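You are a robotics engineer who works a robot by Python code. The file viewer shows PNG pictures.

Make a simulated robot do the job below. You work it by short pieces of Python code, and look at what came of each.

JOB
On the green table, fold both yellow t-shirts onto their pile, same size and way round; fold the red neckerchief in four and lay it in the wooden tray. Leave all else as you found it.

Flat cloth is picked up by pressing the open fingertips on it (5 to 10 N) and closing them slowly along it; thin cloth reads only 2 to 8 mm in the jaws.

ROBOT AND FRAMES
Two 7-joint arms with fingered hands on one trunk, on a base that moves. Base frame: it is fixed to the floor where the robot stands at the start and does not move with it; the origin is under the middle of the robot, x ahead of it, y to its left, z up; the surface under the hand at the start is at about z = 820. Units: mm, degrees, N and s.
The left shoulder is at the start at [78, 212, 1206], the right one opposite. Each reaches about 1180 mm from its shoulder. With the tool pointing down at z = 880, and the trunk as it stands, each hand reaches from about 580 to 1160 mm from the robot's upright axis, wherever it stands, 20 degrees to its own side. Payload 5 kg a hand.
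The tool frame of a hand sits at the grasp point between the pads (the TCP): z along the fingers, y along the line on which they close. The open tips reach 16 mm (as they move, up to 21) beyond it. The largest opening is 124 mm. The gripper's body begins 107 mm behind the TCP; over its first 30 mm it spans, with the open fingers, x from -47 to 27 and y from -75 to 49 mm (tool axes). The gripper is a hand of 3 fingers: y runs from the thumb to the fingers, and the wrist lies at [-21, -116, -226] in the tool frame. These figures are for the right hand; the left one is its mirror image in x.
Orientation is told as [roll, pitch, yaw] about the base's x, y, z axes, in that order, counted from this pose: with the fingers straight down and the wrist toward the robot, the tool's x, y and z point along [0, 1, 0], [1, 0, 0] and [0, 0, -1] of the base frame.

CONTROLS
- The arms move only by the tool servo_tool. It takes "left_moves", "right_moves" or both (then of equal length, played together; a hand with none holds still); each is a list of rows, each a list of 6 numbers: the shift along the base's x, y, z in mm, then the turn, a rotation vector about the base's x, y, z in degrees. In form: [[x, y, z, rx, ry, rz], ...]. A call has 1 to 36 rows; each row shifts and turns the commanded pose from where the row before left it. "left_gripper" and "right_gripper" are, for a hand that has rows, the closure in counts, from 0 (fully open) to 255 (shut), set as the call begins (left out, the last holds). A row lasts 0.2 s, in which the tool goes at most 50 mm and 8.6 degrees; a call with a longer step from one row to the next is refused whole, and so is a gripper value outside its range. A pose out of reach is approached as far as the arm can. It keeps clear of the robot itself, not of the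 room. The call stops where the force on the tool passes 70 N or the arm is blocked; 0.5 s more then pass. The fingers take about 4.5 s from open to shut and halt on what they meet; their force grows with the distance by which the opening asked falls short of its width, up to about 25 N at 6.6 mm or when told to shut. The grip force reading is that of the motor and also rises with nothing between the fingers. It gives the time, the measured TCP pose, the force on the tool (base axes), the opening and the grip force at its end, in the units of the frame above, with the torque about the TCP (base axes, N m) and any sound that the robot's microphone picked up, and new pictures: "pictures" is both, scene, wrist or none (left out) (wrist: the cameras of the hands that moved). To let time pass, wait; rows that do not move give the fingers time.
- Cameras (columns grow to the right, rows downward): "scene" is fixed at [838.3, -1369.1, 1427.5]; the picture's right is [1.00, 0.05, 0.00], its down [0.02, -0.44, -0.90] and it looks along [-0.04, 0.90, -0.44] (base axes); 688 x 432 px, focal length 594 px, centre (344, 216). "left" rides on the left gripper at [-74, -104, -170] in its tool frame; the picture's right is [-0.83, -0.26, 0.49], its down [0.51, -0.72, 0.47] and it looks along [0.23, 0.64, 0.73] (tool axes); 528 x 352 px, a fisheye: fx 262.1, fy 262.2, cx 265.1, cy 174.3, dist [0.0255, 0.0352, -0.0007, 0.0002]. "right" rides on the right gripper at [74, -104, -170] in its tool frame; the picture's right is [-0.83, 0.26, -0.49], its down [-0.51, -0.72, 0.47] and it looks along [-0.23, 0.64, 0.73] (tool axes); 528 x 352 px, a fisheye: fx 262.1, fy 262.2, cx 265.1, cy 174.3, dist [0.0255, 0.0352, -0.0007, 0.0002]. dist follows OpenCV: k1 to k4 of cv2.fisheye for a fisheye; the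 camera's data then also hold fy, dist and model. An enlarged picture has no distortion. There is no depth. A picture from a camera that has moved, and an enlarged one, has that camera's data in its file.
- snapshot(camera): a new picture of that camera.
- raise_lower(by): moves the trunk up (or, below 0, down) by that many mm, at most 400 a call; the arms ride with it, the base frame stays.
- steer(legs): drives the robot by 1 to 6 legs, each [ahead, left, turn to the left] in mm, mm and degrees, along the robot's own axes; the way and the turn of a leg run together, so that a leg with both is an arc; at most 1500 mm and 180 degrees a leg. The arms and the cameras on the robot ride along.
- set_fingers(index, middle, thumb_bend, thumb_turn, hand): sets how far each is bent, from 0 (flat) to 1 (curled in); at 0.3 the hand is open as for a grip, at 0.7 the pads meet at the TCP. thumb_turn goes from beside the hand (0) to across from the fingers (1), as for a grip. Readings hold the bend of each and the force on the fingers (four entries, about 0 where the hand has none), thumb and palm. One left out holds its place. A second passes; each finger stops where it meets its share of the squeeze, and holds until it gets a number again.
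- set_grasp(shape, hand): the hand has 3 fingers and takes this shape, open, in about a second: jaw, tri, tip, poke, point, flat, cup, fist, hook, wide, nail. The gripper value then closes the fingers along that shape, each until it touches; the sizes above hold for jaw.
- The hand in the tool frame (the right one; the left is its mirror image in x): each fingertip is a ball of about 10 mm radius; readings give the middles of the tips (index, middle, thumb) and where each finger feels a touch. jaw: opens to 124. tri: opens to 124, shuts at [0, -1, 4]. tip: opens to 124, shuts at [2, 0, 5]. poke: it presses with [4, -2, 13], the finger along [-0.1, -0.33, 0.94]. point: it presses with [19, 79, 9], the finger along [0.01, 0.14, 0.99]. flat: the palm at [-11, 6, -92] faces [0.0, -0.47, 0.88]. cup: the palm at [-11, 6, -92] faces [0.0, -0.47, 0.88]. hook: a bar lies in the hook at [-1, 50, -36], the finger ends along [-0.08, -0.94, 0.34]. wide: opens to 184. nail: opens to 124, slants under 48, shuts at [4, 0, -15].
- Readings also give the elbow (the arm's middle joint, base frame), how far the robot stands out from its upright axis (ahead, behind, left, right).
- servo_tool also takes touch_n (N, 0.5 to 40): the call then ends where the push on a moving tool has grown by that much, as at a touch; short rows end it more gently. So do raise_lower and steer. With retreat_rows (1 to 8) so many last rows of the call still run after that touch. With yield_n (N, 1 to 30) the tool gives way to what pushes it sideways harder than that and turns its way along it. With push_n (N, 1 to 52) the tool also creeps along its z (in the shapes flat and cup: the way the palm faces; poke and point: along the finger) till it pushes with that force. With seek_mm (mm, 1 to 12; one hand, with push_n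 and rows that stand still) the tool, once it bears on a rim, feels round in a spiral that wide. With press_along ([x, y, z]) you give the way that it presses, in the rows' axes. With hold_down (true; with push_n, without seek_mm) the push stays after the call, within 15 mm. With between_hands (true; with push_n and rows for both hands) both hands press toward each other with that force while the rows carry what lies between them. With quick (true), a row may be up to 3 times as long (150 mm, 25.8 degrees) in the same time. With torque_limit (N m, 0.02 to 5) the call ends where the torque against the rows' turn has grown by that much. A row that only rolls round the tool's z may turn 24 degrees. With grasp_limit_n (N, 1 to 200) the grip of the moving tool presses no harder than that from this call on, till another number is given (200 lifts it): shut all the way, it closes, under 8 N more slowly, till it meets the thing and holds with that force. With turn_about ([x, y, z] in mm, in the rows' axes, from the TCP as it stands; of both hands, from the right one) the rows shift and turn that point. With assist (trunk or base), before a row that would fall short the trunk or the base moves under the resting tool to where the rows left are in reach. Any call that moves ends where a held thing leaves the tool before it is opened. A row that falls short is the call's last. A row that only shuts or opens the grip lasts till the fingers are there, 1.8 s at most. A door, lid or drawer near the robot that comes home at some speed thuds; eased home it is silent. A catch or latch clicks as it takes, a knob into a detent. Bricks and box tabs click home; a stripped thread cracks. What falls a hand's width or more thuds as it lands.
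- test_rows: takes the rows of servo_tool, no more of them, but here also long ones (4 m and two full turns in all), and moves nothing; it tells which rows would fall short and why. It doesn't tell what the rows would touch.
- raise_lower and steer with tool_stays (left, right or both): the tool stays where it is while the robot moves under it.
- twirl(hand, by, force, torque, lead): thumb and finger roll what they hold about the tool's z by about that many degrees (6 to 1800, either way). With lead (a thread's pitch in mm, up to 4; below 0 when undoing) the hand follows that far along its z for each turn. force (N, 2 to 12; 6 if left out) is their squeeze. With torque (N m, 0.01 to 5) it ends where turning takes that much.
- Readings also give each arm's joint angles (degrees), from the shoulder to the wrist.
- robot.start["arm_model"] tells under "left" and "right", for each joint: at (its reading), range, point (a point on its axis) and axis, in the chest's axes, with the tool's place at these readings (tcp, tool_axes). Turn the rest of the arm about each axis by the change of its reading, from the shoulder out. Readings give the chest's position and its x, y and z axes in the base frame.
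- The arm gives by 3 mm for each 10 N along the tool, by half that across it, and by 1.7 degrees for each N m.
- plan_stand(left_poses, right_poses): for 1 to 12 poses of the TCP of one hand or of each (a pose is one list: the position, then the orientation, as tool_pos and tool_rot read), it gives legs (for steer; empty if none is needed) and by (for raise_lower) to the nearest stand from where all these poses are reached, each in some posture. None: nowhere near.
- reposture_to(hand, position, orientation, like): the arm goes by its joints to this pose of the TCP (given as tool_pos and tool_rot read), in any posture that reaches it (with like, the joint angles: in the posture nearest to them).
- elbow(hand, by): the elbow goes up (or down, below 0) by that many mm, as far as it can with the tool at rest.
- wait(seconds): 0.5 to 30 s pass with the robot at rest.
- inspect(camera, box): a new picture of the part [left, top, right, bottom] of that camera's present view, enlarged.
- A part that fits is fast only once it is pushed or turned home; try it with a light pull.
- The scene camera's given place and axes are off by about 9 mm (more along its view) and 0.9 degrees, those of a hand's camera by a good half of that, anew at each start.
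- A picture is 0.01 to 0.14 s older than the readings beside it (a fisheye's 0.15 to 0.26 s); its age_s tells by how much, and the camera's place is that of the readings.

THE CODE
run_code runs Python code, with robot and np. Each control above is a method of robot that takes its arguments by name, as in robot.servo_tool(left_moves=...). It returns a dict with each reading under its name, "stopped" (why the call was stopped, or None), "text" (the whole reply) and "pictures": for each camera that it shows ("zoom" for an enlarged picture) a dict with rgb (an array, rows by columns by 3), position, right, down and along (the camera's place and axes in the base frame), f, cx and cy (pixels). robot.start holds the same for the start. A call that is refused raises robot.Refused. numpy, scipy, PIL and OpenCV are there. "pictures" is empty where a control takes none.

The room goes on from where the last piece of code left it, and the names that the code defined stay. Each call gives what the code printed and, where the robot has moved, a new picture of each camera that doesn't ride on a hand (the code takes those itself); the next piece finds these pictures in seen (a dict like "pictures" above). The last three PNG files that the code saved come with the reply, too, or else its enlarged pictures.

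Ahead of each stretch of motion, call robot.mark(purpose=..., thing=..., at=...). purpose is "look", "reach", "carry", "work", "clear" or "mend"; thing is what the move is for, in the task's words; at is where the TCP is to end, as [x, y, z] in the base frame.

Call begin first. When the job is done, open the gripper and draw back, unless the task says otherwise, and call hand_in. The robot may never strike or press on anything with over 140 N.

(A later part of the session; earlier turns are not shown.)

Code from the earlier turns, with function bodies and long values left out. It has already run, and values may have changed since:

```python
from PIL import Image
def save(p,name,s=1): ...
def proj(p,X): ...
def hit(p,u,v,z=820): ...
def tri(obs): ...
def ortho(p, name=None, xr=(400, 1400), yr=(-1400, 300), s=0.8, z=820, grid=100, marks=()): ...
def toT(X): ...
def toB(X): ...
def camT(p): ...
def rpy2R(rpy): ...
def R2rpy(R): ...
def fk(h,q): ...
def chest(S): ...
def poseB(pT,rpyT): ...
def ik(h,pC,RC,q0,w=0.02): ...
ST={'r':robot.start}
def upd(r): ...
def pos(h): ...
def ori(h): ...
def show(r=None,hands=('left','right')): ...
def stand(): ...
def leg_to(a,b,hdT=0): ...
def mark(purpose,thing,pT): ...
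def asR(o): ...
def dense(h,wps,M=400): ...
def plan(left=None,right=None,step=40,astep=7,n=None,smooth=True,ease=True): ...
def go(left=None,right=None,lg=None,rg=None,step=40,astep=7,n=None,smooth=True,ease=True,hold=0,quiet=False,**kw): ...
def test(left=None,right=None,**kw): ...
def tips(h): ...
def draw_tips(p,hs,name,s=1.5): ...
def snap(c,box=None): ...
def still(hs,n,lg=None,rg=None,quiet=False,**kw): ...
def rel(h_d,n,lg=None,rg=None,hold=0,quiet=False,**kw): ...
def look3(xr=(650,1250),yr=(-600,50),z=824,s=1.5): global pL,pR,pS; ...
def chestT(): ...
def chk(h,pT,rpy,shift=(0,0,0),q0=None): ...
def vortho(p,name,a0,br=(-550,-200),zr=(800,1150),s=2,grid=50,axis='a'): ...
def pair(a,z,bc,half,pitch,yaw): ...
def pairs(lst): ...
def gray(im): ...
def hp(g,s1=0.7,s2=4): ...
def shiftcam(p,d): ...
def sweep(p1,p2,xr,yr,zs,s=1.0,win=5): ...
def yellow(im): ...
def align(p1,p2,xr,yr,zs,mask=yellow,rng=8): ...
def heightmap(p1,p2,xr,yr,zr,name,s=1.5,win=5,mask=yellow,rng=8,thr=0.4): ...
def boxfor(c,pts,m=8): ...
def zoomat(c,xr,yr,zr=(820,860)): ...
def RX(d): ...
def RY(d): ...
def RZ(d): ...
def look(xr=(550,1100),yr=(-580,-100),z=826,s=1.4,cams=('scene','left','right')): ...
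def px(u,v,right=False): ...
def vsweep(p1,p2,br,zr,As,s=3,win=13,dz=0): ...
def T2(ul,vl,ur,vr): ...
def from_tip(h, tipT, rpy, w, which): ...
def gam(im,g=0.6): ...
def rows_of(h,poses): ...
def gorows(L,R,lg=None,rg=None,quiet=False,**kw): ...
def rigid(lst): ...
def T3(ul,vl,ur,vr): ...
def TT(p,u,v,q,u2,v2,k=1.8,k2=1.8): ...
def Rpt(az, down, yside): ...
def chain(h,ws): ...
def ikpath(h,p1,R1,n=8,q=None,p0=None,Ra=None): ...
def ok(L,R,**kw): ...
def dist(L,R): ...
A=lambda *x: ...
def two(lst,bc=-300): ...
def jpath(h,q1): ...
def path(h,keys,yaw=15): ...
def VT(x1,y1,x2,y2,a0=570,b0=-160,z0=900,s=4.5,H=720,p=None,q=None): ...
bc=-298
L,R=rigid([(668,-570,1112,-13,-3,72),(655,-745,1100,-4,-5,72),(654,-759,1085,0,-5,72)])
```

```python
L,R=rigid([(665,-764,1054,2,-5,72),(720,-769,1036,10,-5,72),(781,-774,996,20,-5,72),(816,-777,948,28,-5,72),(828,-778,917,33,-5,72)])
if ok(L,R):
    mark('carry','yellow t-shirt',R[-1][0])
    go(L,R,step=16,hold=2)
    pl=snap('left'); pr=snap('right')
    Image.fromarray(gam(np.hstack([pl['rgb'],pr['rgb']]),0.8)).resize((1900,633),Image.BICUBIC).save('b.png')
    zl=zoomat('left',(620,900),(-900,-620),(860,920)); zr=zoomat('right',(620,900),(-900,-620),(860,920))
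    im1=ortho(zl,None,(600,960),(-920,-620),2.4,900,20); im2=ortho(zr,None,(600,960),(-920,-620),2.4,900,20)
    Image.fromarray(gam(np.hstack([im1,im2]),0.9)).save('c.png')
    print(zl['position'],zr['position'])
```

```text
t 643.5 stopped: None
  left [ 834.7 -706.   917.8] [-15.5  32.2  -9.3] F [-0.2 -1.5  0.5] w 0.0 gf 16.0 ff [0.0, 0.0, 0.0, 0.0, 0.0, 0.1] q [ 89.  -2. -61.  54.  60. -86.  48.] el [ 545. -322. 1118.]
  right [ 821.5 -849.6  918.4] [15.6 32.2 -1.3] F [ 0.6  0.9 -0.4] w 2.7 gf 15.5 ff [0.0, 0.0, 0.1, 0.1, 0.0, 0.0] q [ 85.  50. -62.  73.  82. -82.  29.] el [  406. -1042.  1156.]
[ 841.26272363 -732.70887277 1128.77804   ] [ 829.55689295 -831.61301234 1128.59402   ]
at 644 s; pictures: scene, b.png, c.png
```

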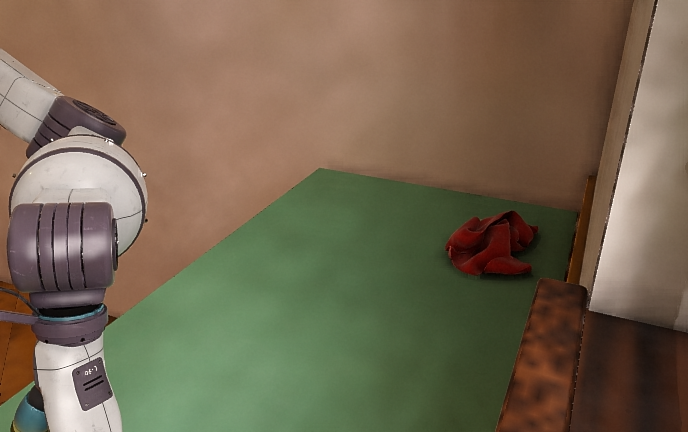

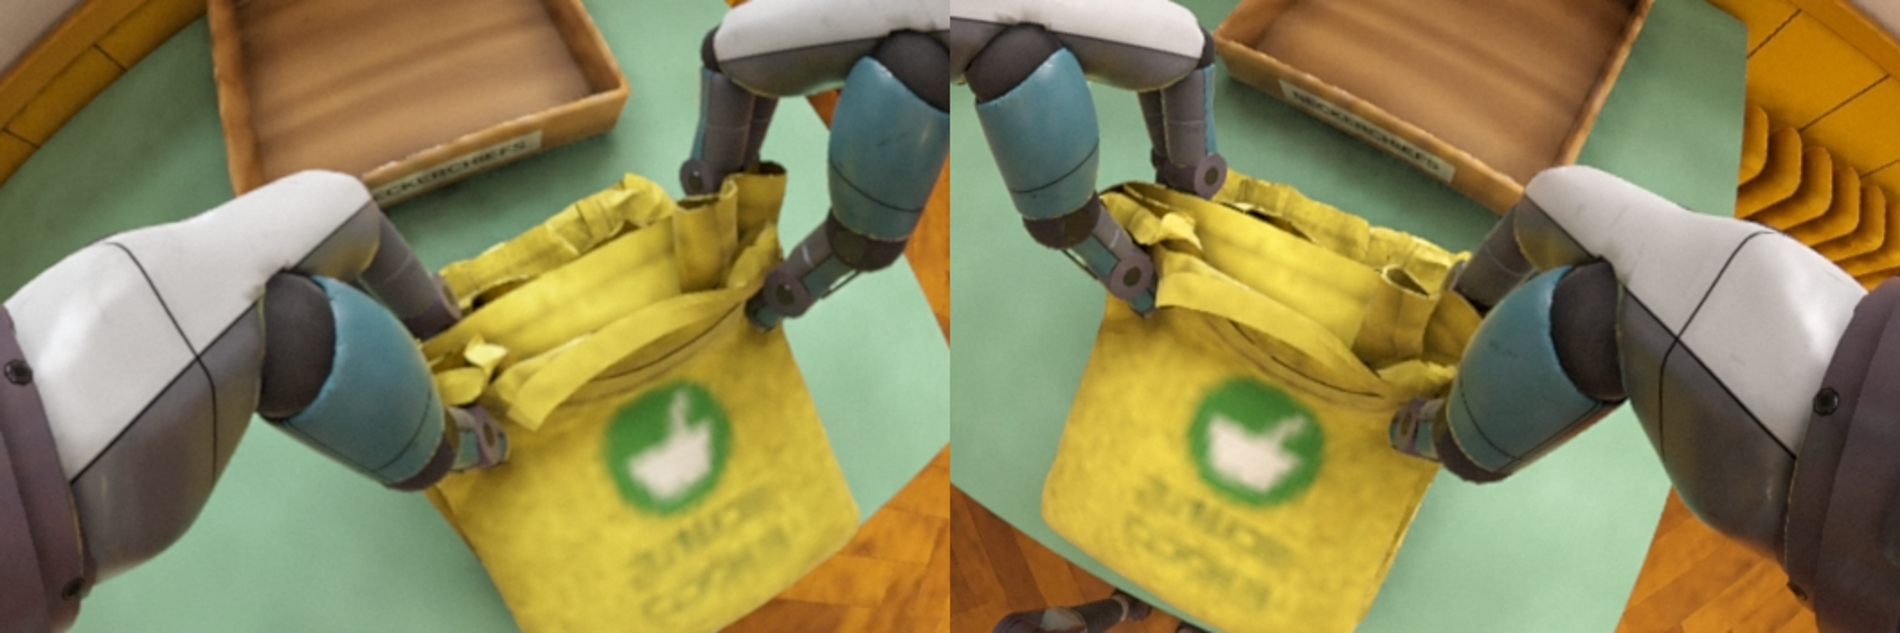

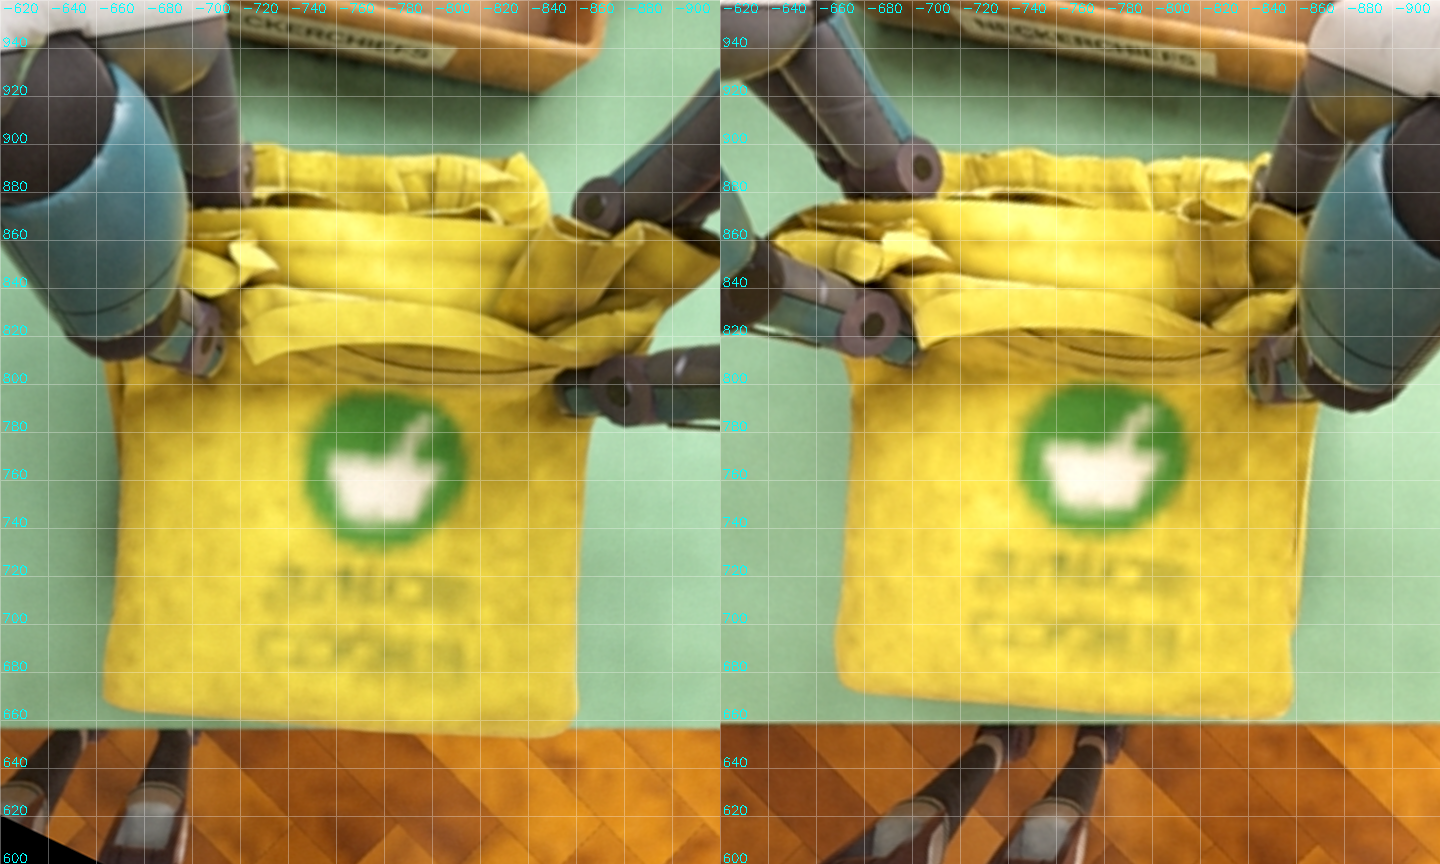

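```python
L1,R1=rigid([(832,-779,917,33,-5,72),(836,-781,922,33,-5,70)])
L2,R2=rigid([(875,-785,923,33,-5,68.5),(915,-787,928,31,-5,68.5),(919,-786,962,25,-5,70),(887,-780,1017,10,-5,72)])
if ok(L1+L2,R1+R2):
    mark('clear','yellow t-shirt',R2[-1][0])
    go(L1,R1,lg=190,rg=190,n=6,quiet=True)
    go(L2,R2,step=14)
    pl=snap('left'); pr=snap('right')
    Image.fromarray(gam(np.hstack([pl['rgb'],pr['rgb']]),0.8)).resize((1900,633),Image.BICUBIC).save('b.png')
    zl=zoomat('left',(620,940),(-900,-620),(860,920)); zr=zoomat('right',(620,940),(-900,-620),(860,920))
    im1=ortho(zl,None,(600,960),(-920,-620),2.4,905,20); im2=ortho(zr,None,(600,960),(-920,-620),2.4,905,20)
    Image.fromarray(gam(np.hstack([im1,im2]),0.9)).save('c.png')
    print(zl['position'],zr['position'])
```

```text
left hand would fall short: row 3 (row 3: the arm is stretched; short by 4.0 mm and 0.0 degrees; another posture of the arm reaches the last pose; with assist the robot looks for a place from which the rows are in reach)
at 644 s; pictures: scene
```

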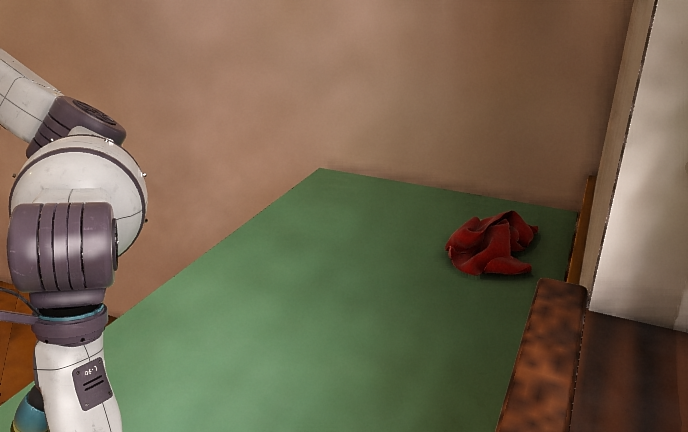

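```python
L2,R2=rigid([(875,-785,925,29,-5,68.5),(913,-787,931,21,-5,68.5),(914,-786,964,16,-5,70),(885,-780,1020,6,-5,72)])
q=np.array(ST['r']['left_joint angles'])
if ok(L1+L2,R1+R2):
    mark('clear','yellow t-shirt',R2[-1][0])
    go(L1,R1,lg=190,rg=190,n=6,quiet=True)
    go(L2,R2,step=14)
    pl=snap('left'); pr=snap('right')
    Image.fromarray(gam(np.hstack([pl['rgb'],pr['rgb']]),0.8)).resize((1900,633),Image.BICUBIC).save('b.png')
    zl=zoomat('left',(620,940),(-900,-620),(860,920)); zr=zoomat('right',(620,940),(-900,-620),(860,920))
    im1=ortho(zl,None,(600,960),(-920,-620),2.4,905,20); im2=ortho(zr,None,(600,960),(-920,-620),2.4,905,20)
    Image.fromarray(gam(np.hstack([im1,im2]),0.9)).save('c.png')
    print(zl['position'],zr['position'])
```

```text
t 649.1 stopped: None
  left [ 891.2 -708.5 1020.1] [-14.1   5.6  -8.1] F [-0.7 -0.6 -0.1] w 33.5 gf 0.1 ff [0.0, 0.0, 0.0, 0.0, 0.0, 0.0] q [105.   8. -85.  71.  62. -64.  65.] el [ 576. -243. 1238.]
  right [ 878.9 -851.5 1020.2] [14.   5.6 -1.6] F [ 0.7 -0.1 -0.1] w 31.9 gf 0.0 ff [0.1, 0.1, 0.0, 0.0, 0.1, 0.0] q [ 86.  56. -57.  86.  71. -66.  32.] el [  372. -1077.  1182.]
[ 802.77103592 -726.02924827 1213.603     ] [ 791.92630103 -825.65316724 1211.96908   ]
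at 649 s; pictures: scene, b.png, c.png
```

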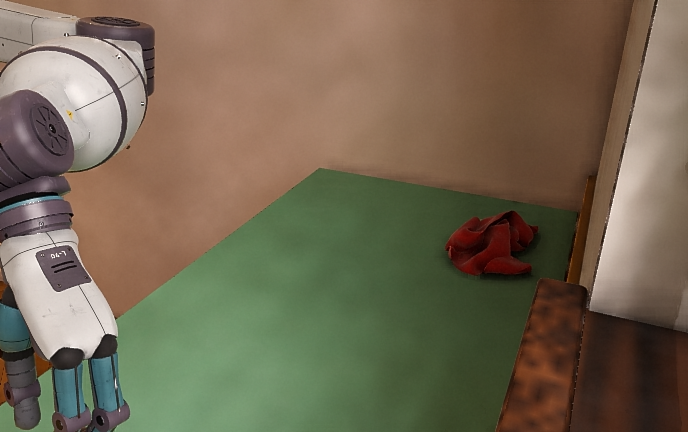

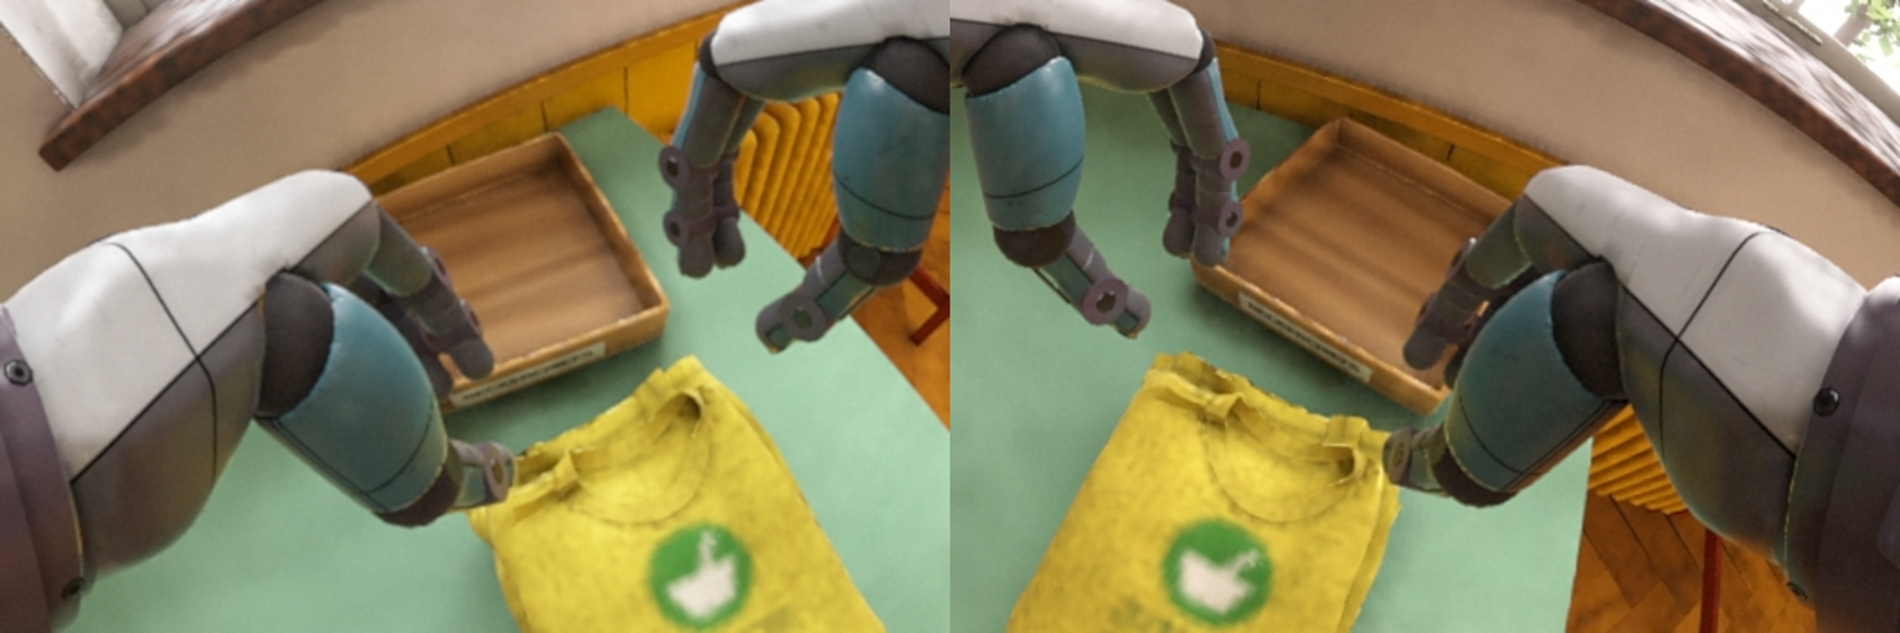

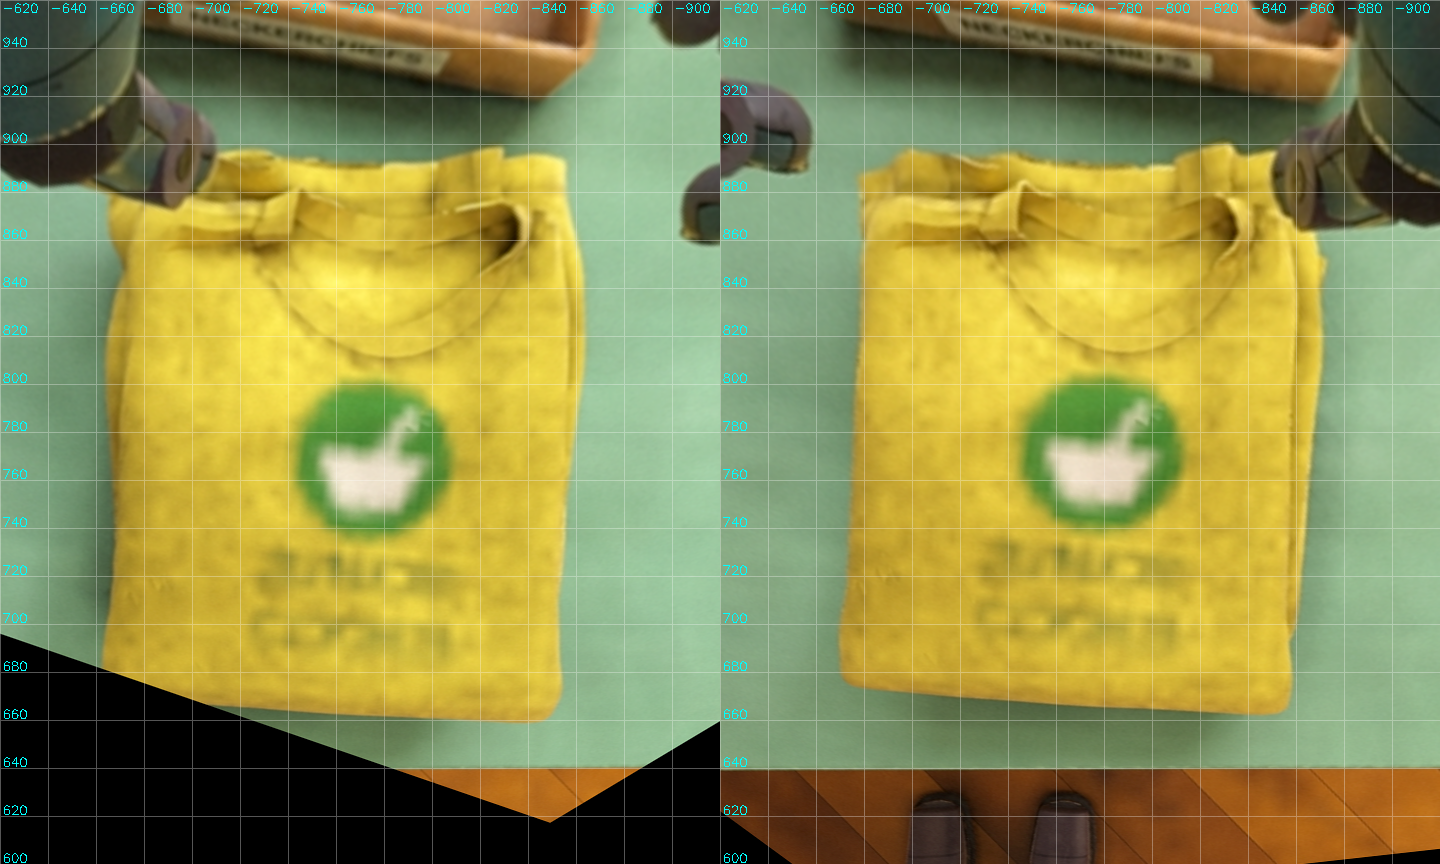

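```python
zl=zoomat('left',(930,1270),(-950,-600),(820,865)); zr=zoomat('right',(930,1270),(-950,-600),(820,865))
im1=ortho(zl,None,(900,1300),(-980,-580),1.8,863,20); im2=ortho(zr,None,(900,1300),(-980,-580),1.8,863,20)
Image.fromarray(gam(np.hstack([im1,im2]),0.8)).save('c.png')
pk=zoomat('scene',(1010,1220),(30,320),(820,890)); Image.fromarray(gam(pk['rgb'],0.55)).resize((1720,1080),Image.BICUBIC).save('a.png')
print(pk['f'])
```

```text
2051.0
at 649 s; pictures: c.png, a.png
```

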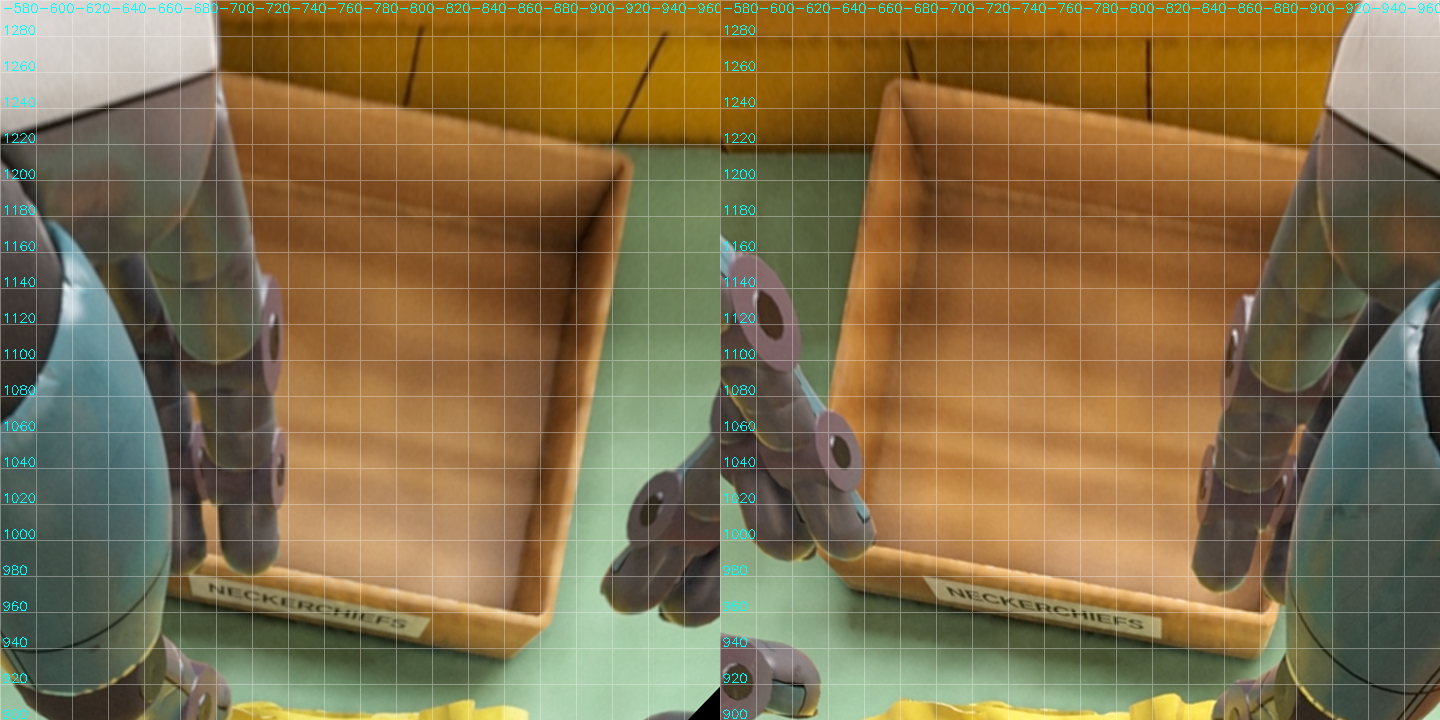

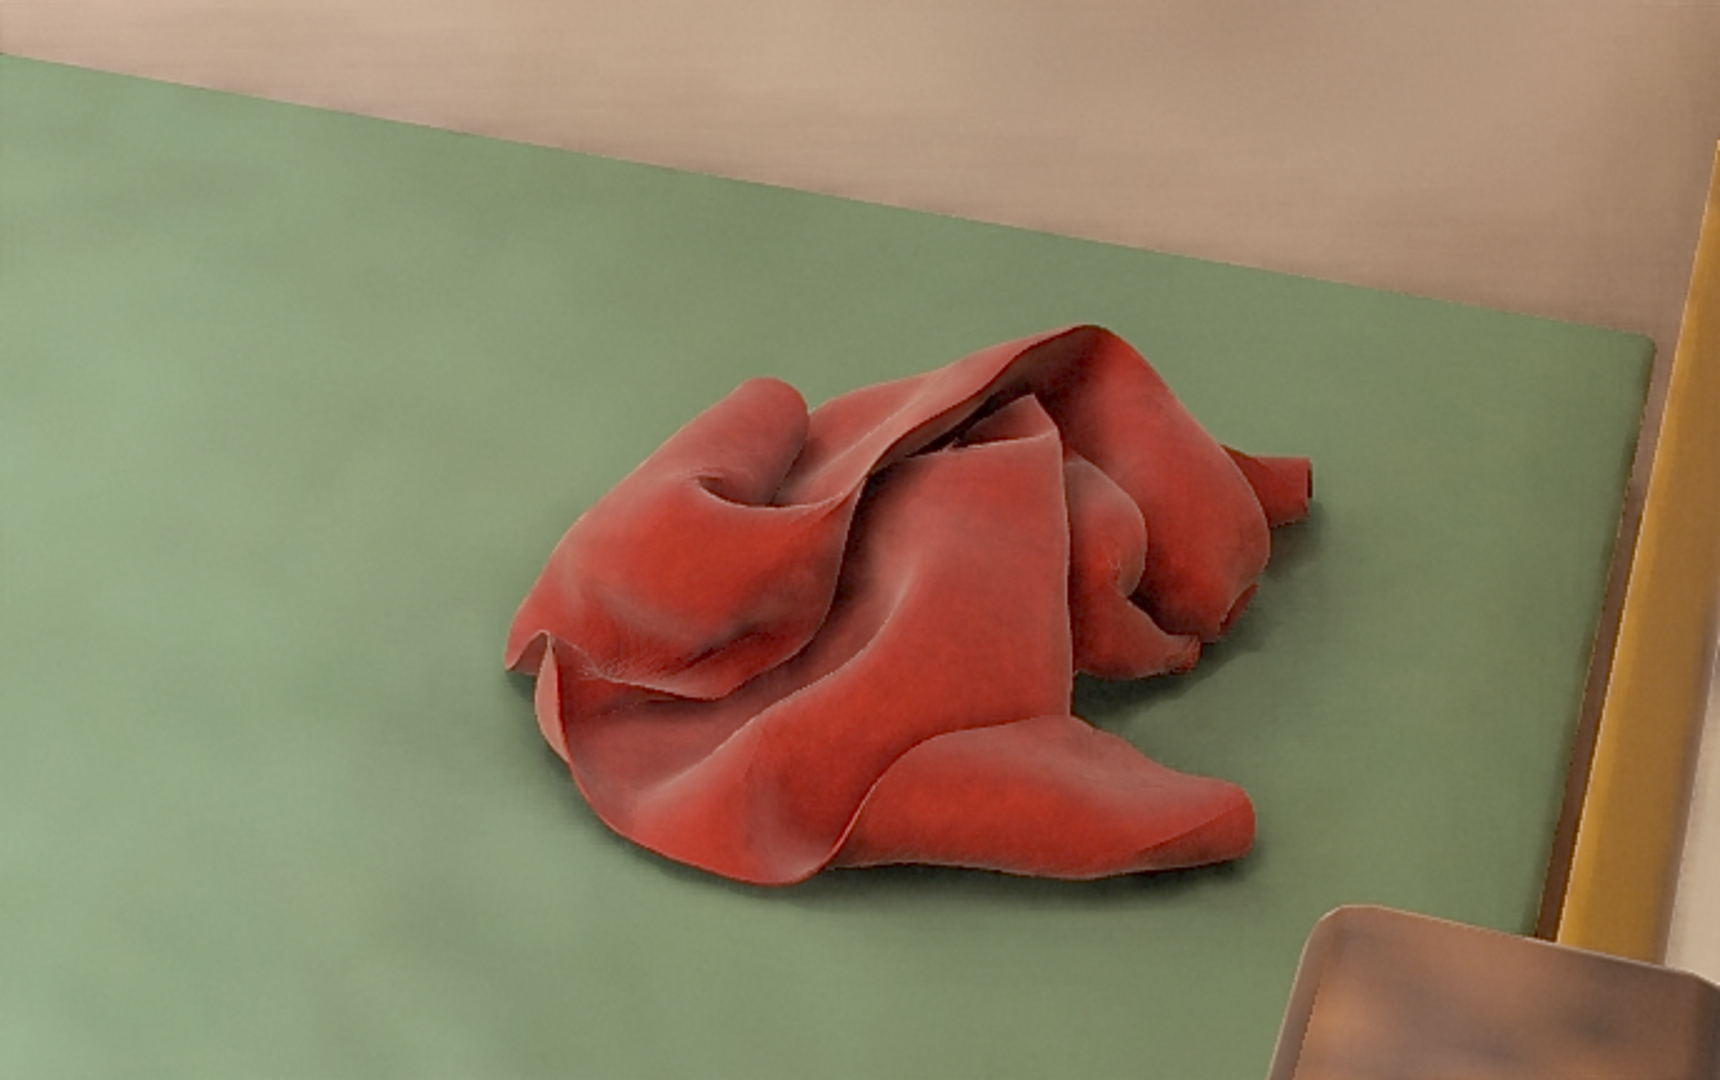

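```python
pk=snap('scene',(438,205,553,277)); print(pk['f'],pk['rgb'].shape)
acc=[snap('scene',(438,207,548,279))['rgb'].astype(np.float32) for _ in range(4)]
pk=snap('scene',(438,207,548,279)); m=np.mean(acc,0)
g=m[...,0]; g=np.clip((g-10)/(150-10),0,1)**0.7
Image.fromarray(gam(m.astype(np.uint8),0.55)).resize((int(m.shape[1]*2.6),int(m.shape[0]*2.6)),Image.BICUBIC).save('a.png')
print(m.shape); r=ST['r']; print([ (k,r[k]) for k in r if 'stand' in k or 'chest' in k or 'out' in k]); print(stand())
```

```text
3550.4 (432, 688, 3)
(432, 688, 3)
[("left joints allow a turn about the tool's z of", [100.0, -80.0]), ("right joints allow a turn about the tool's z of", [150.0, -110.0]), ('stands out', [930.0, 260.0, 320.0, 680.0]), ('chest position', [-105.4, -480.1, 1299.8]), ('chest axes', [[0.8605, -0.344, -0.3758], [0.3713, 0.9285, 0.0001], [0.3489, -0.1397, 0.9267]])]
[ 4.24495712e+01 -4.81995139e+02  2.00000000e-01]
at 649 s; pictures: a.png
```

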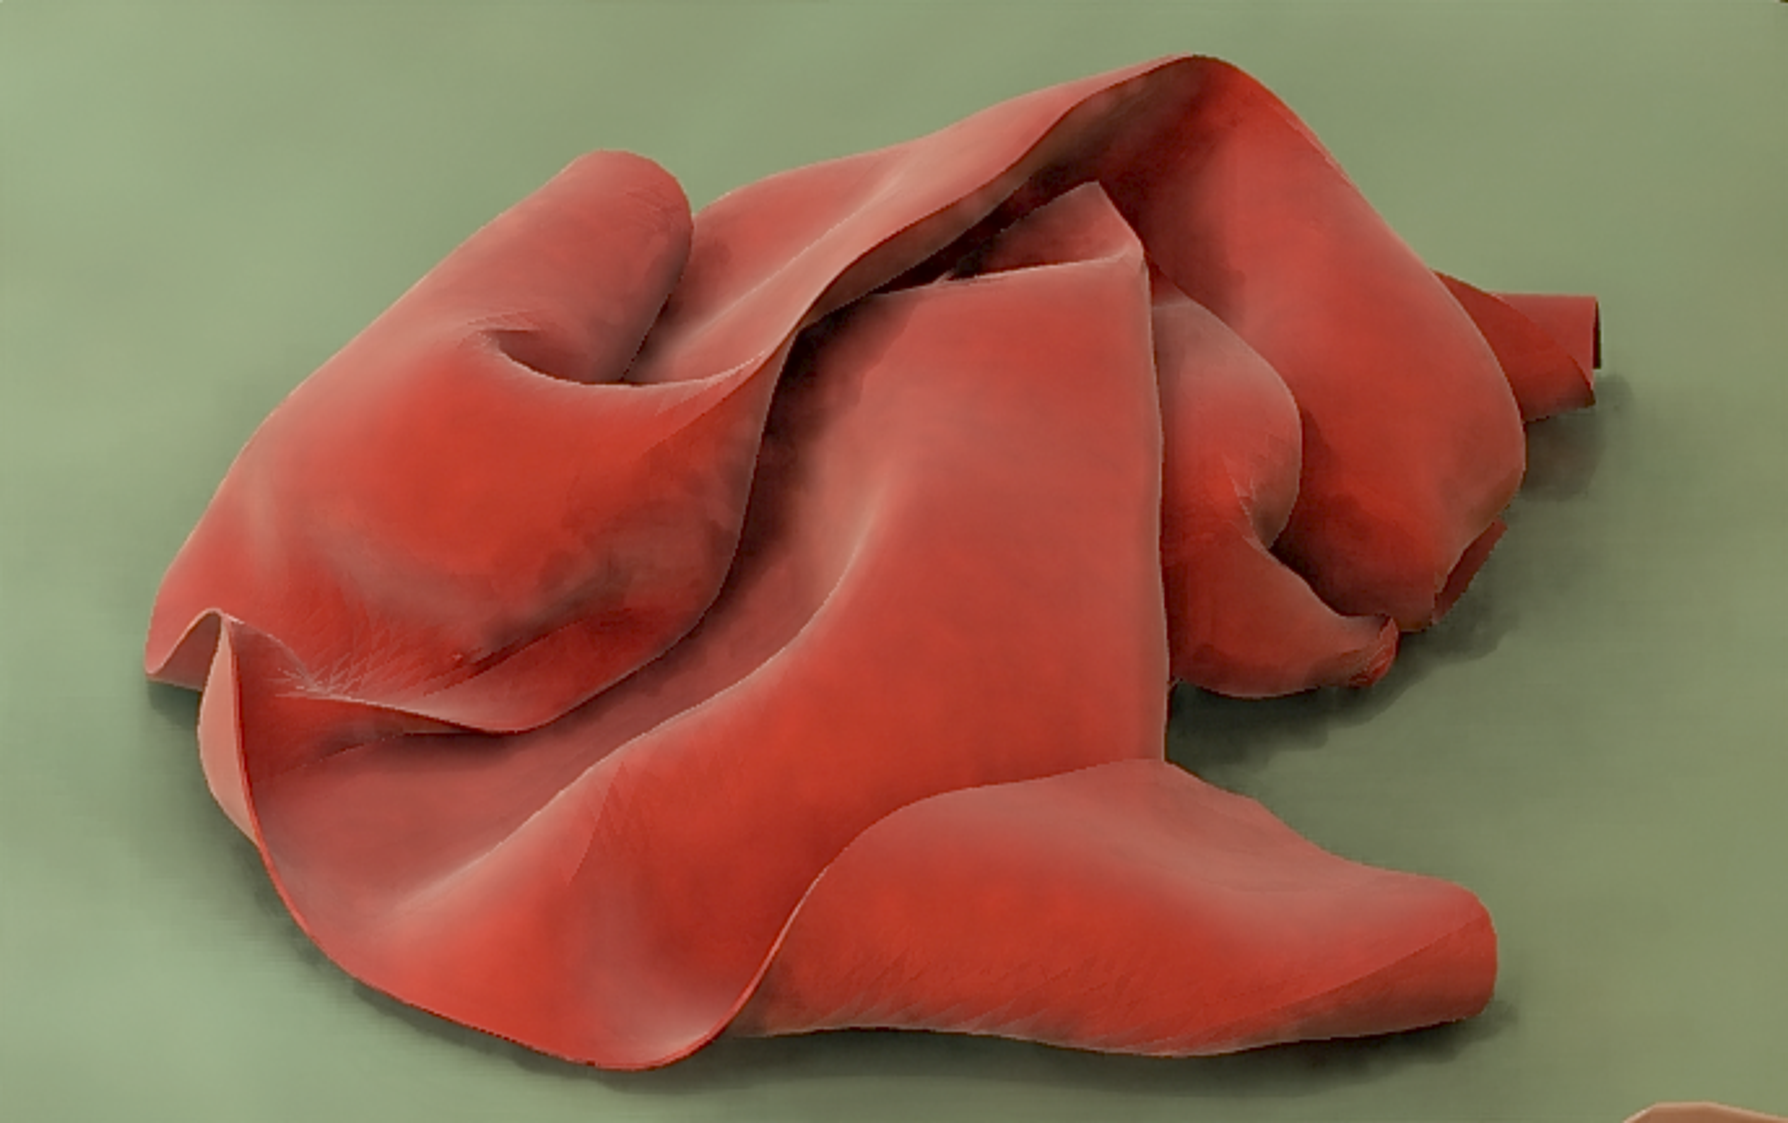

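```python
mark('reach','red neckerchief',[1010,190,1010])
r=upd(robot.steer(legs=[leg_to(150,-300,8)])); show(); print(stand())
pl_,pr_=pos('left'),pos('right')
L=[[960,-150,1060,-5,-5,0],[1010,190,1010,0,-10,0]]; R=[[950,-330,1060,5,-5,15],[1000,-20,1020,0,-12,30]]
if ok(L,R):
    go(L,R,lg=163,rg=163,step=45)
    zl=zoomat('left',(1010,1220),(30,320),(820,890)); zr=zoomat('right',(1010,1220),(30,320),(820,890))
    Image.fromarray(gam(np.hstack([zl['rgb'],zr['rgb']]),0.7)).resize((1900,950),Image.BICUBIC).save('a.png')
    print(zl['position'],zr['position'],zl['rgb'].shape,zr['rgb'].shape)
```

```text
t 651.8 stopped: None
  left [1019.  -407.7 1020.1] [-14.2   5.7  -0.3] F [-0.4 -0.3  0.2] w 33.5 gf 0.1 ff [0.0, 0.0, 0.0, 0.1, 0.0, 0.1] q [105.   8. -85.  71.  62. -64.  65.] el [ 643.   10. 1238.]
  right [1026.7 -551.2 1020.1] [13.9  5.4  6.3] F [ 0.5  0.1 -0.3] w 31.9 gf 0.1 ff [0.0, 0.0, 0.0, 0.1, 0.1, 0.0] q [ 86.  56. -57.  87.  71. -65.  32.] el [ 553. -845. 1181.]
[ 146.70978852 -302.78951097    8.        ]
t 655.4 stopped: None
  left [1009.7  188.5 1010.9] [-0.2 -9.9 -0. ] F [-0.4 -0.1  0.2] w 43.9 gf 0.0 ff [0.1, 0.0, 0.0, 0.1, 0.0, 0.1] q [105.  54. -89.  81.  66. -42.  29.] el [ 430.  321. 1254.]
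  right [ 999.9  -21.8 1020.2] [  0.1 -11.9  29.7] F [ 0.6 -0.2 -0.6] w 43.0 gf 0.0 ff [0.0, 0.1, 0.0, 0.1, 0.0, 0.0] q [ 93.  14. -71.  81.  36. -64.  45.] el [ 693. -519. 1149.]
[ 878.21505402  115.36545761 1162.405     ] [ 846.2888345  -32.6142248 1166.7209   ] (528, 528, 3) (528, 528, 3)
at 655 s; pictures: scene, a.png
```

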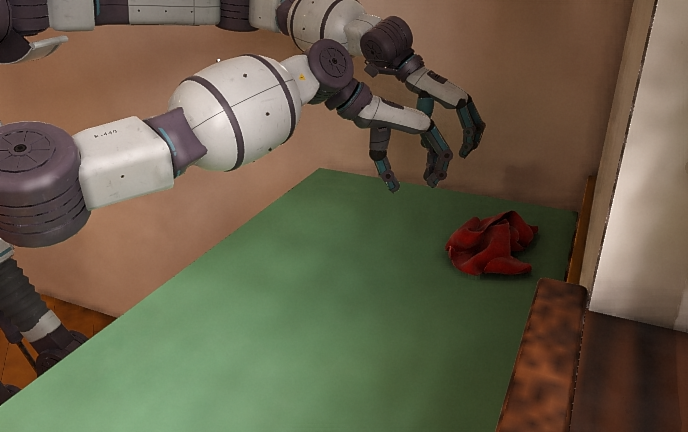

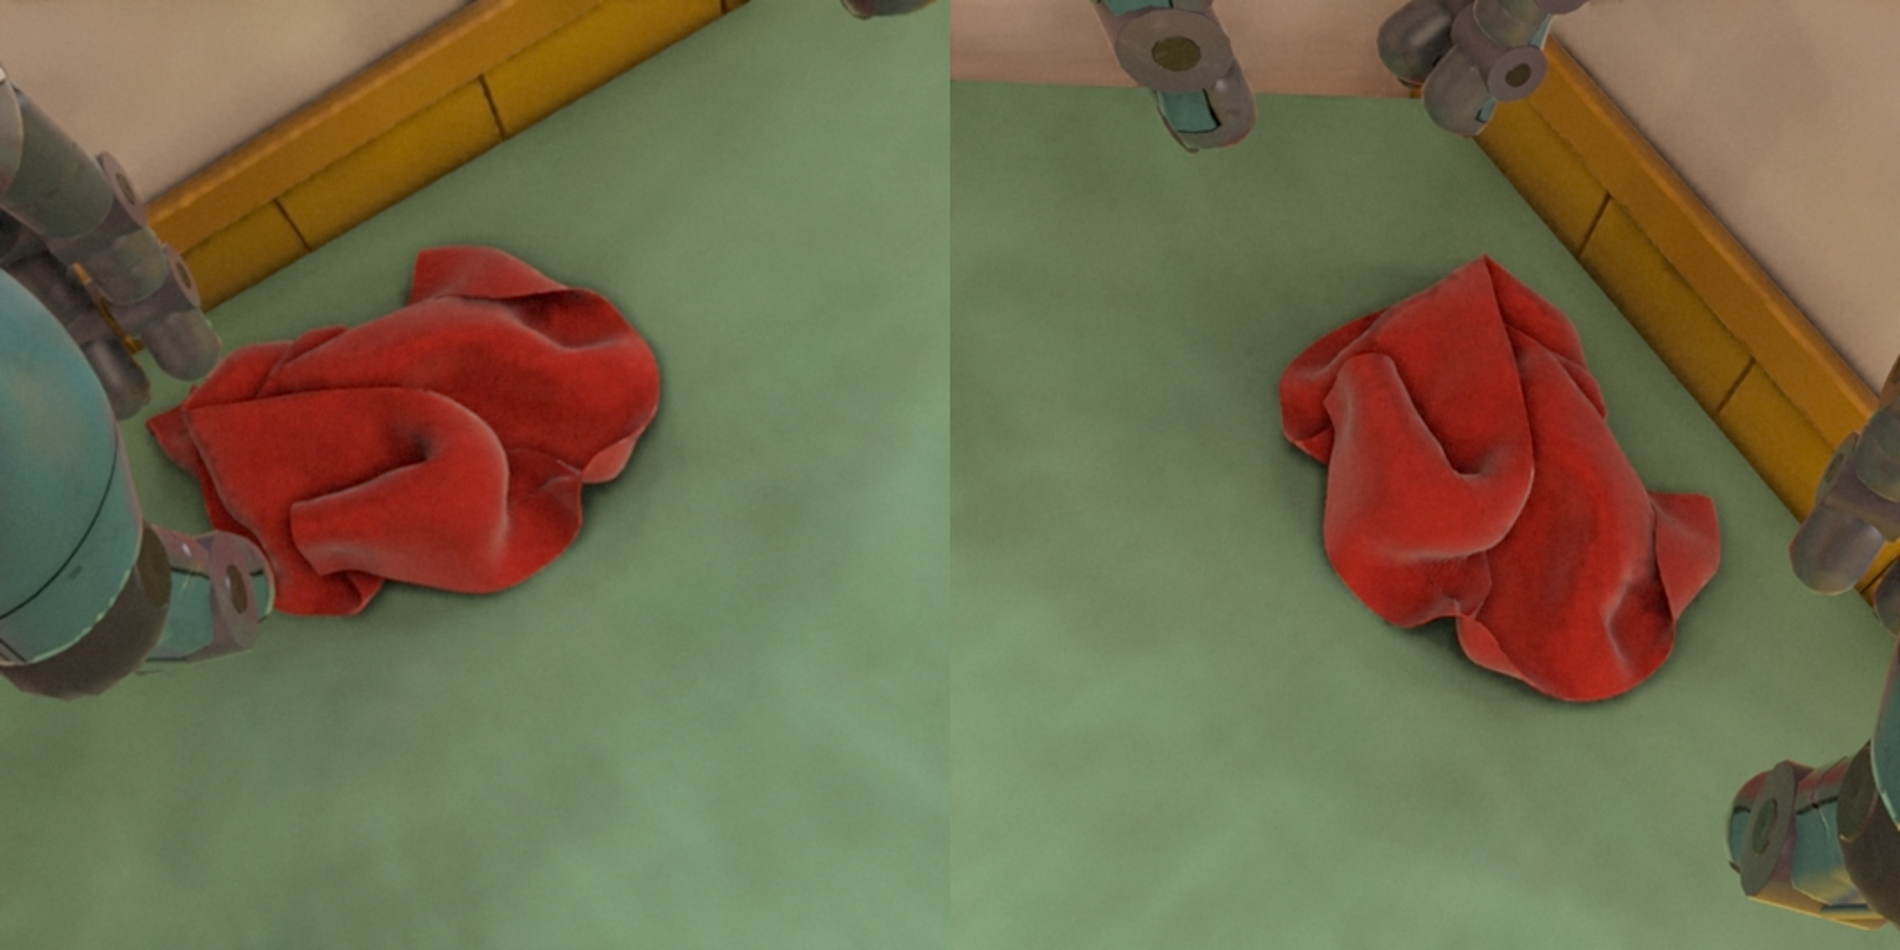

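```python
def red(im):
    im=im.astype(int); return (im[...,0]>im[...,1]*1.45)&(im[...,0]>im[...,2]*1.45)&(im[...,0]>25)
def avg(c,box,n=4):
    ps_=[snap(c,box) for _ in range(n)]; p=ps_[0]; p['rgb']=np.mean([q['rgb'].astype(np.float32) for q in ps_],0).round().astype(np.uint8); return p
def zavg(c,xr,yr,zr,n=4): return avg(c,boxfor(c,[[x,y,z] for x in xr for y in yr for z in zr]),n)
def lum(im,lo=2,hi=99.5):
    g=im.astype(np.float32)@np.array([0.5,0.35,0.15]); m=red(im); a,b=np.percentile(g[m],[lo,hi]); g=np.clip((g-a*0.6)/(b-a*0.6),0,1)
    out=np.stack([g,g*0.8,g*0.8],-1)*255; out[~m]=im[~m]; return out.astype(np.uint8)
zl=zavg('left',(1040,1190),(60,290),(835,860)); zr=zavg('right',(1040,1190),(60,290),(835,860))
Image.fromarray(gam(zl['rgb'],0.7)).resize((1320,1320),Image.BICUBIC).save('a.png')
Image.fromarray(gam(zr['rgb'],0.7)).resize((1320,1320),Image.BICUBIC).save('b.png')
print(zl['f'],zr['f'],zl['rgb'].shape,zr['rgb'].shape)
```

```text
638.6 758.1 (528, 528, 3) (528, 528, 3)
at 655 s; pictures: a.png, b.png
```

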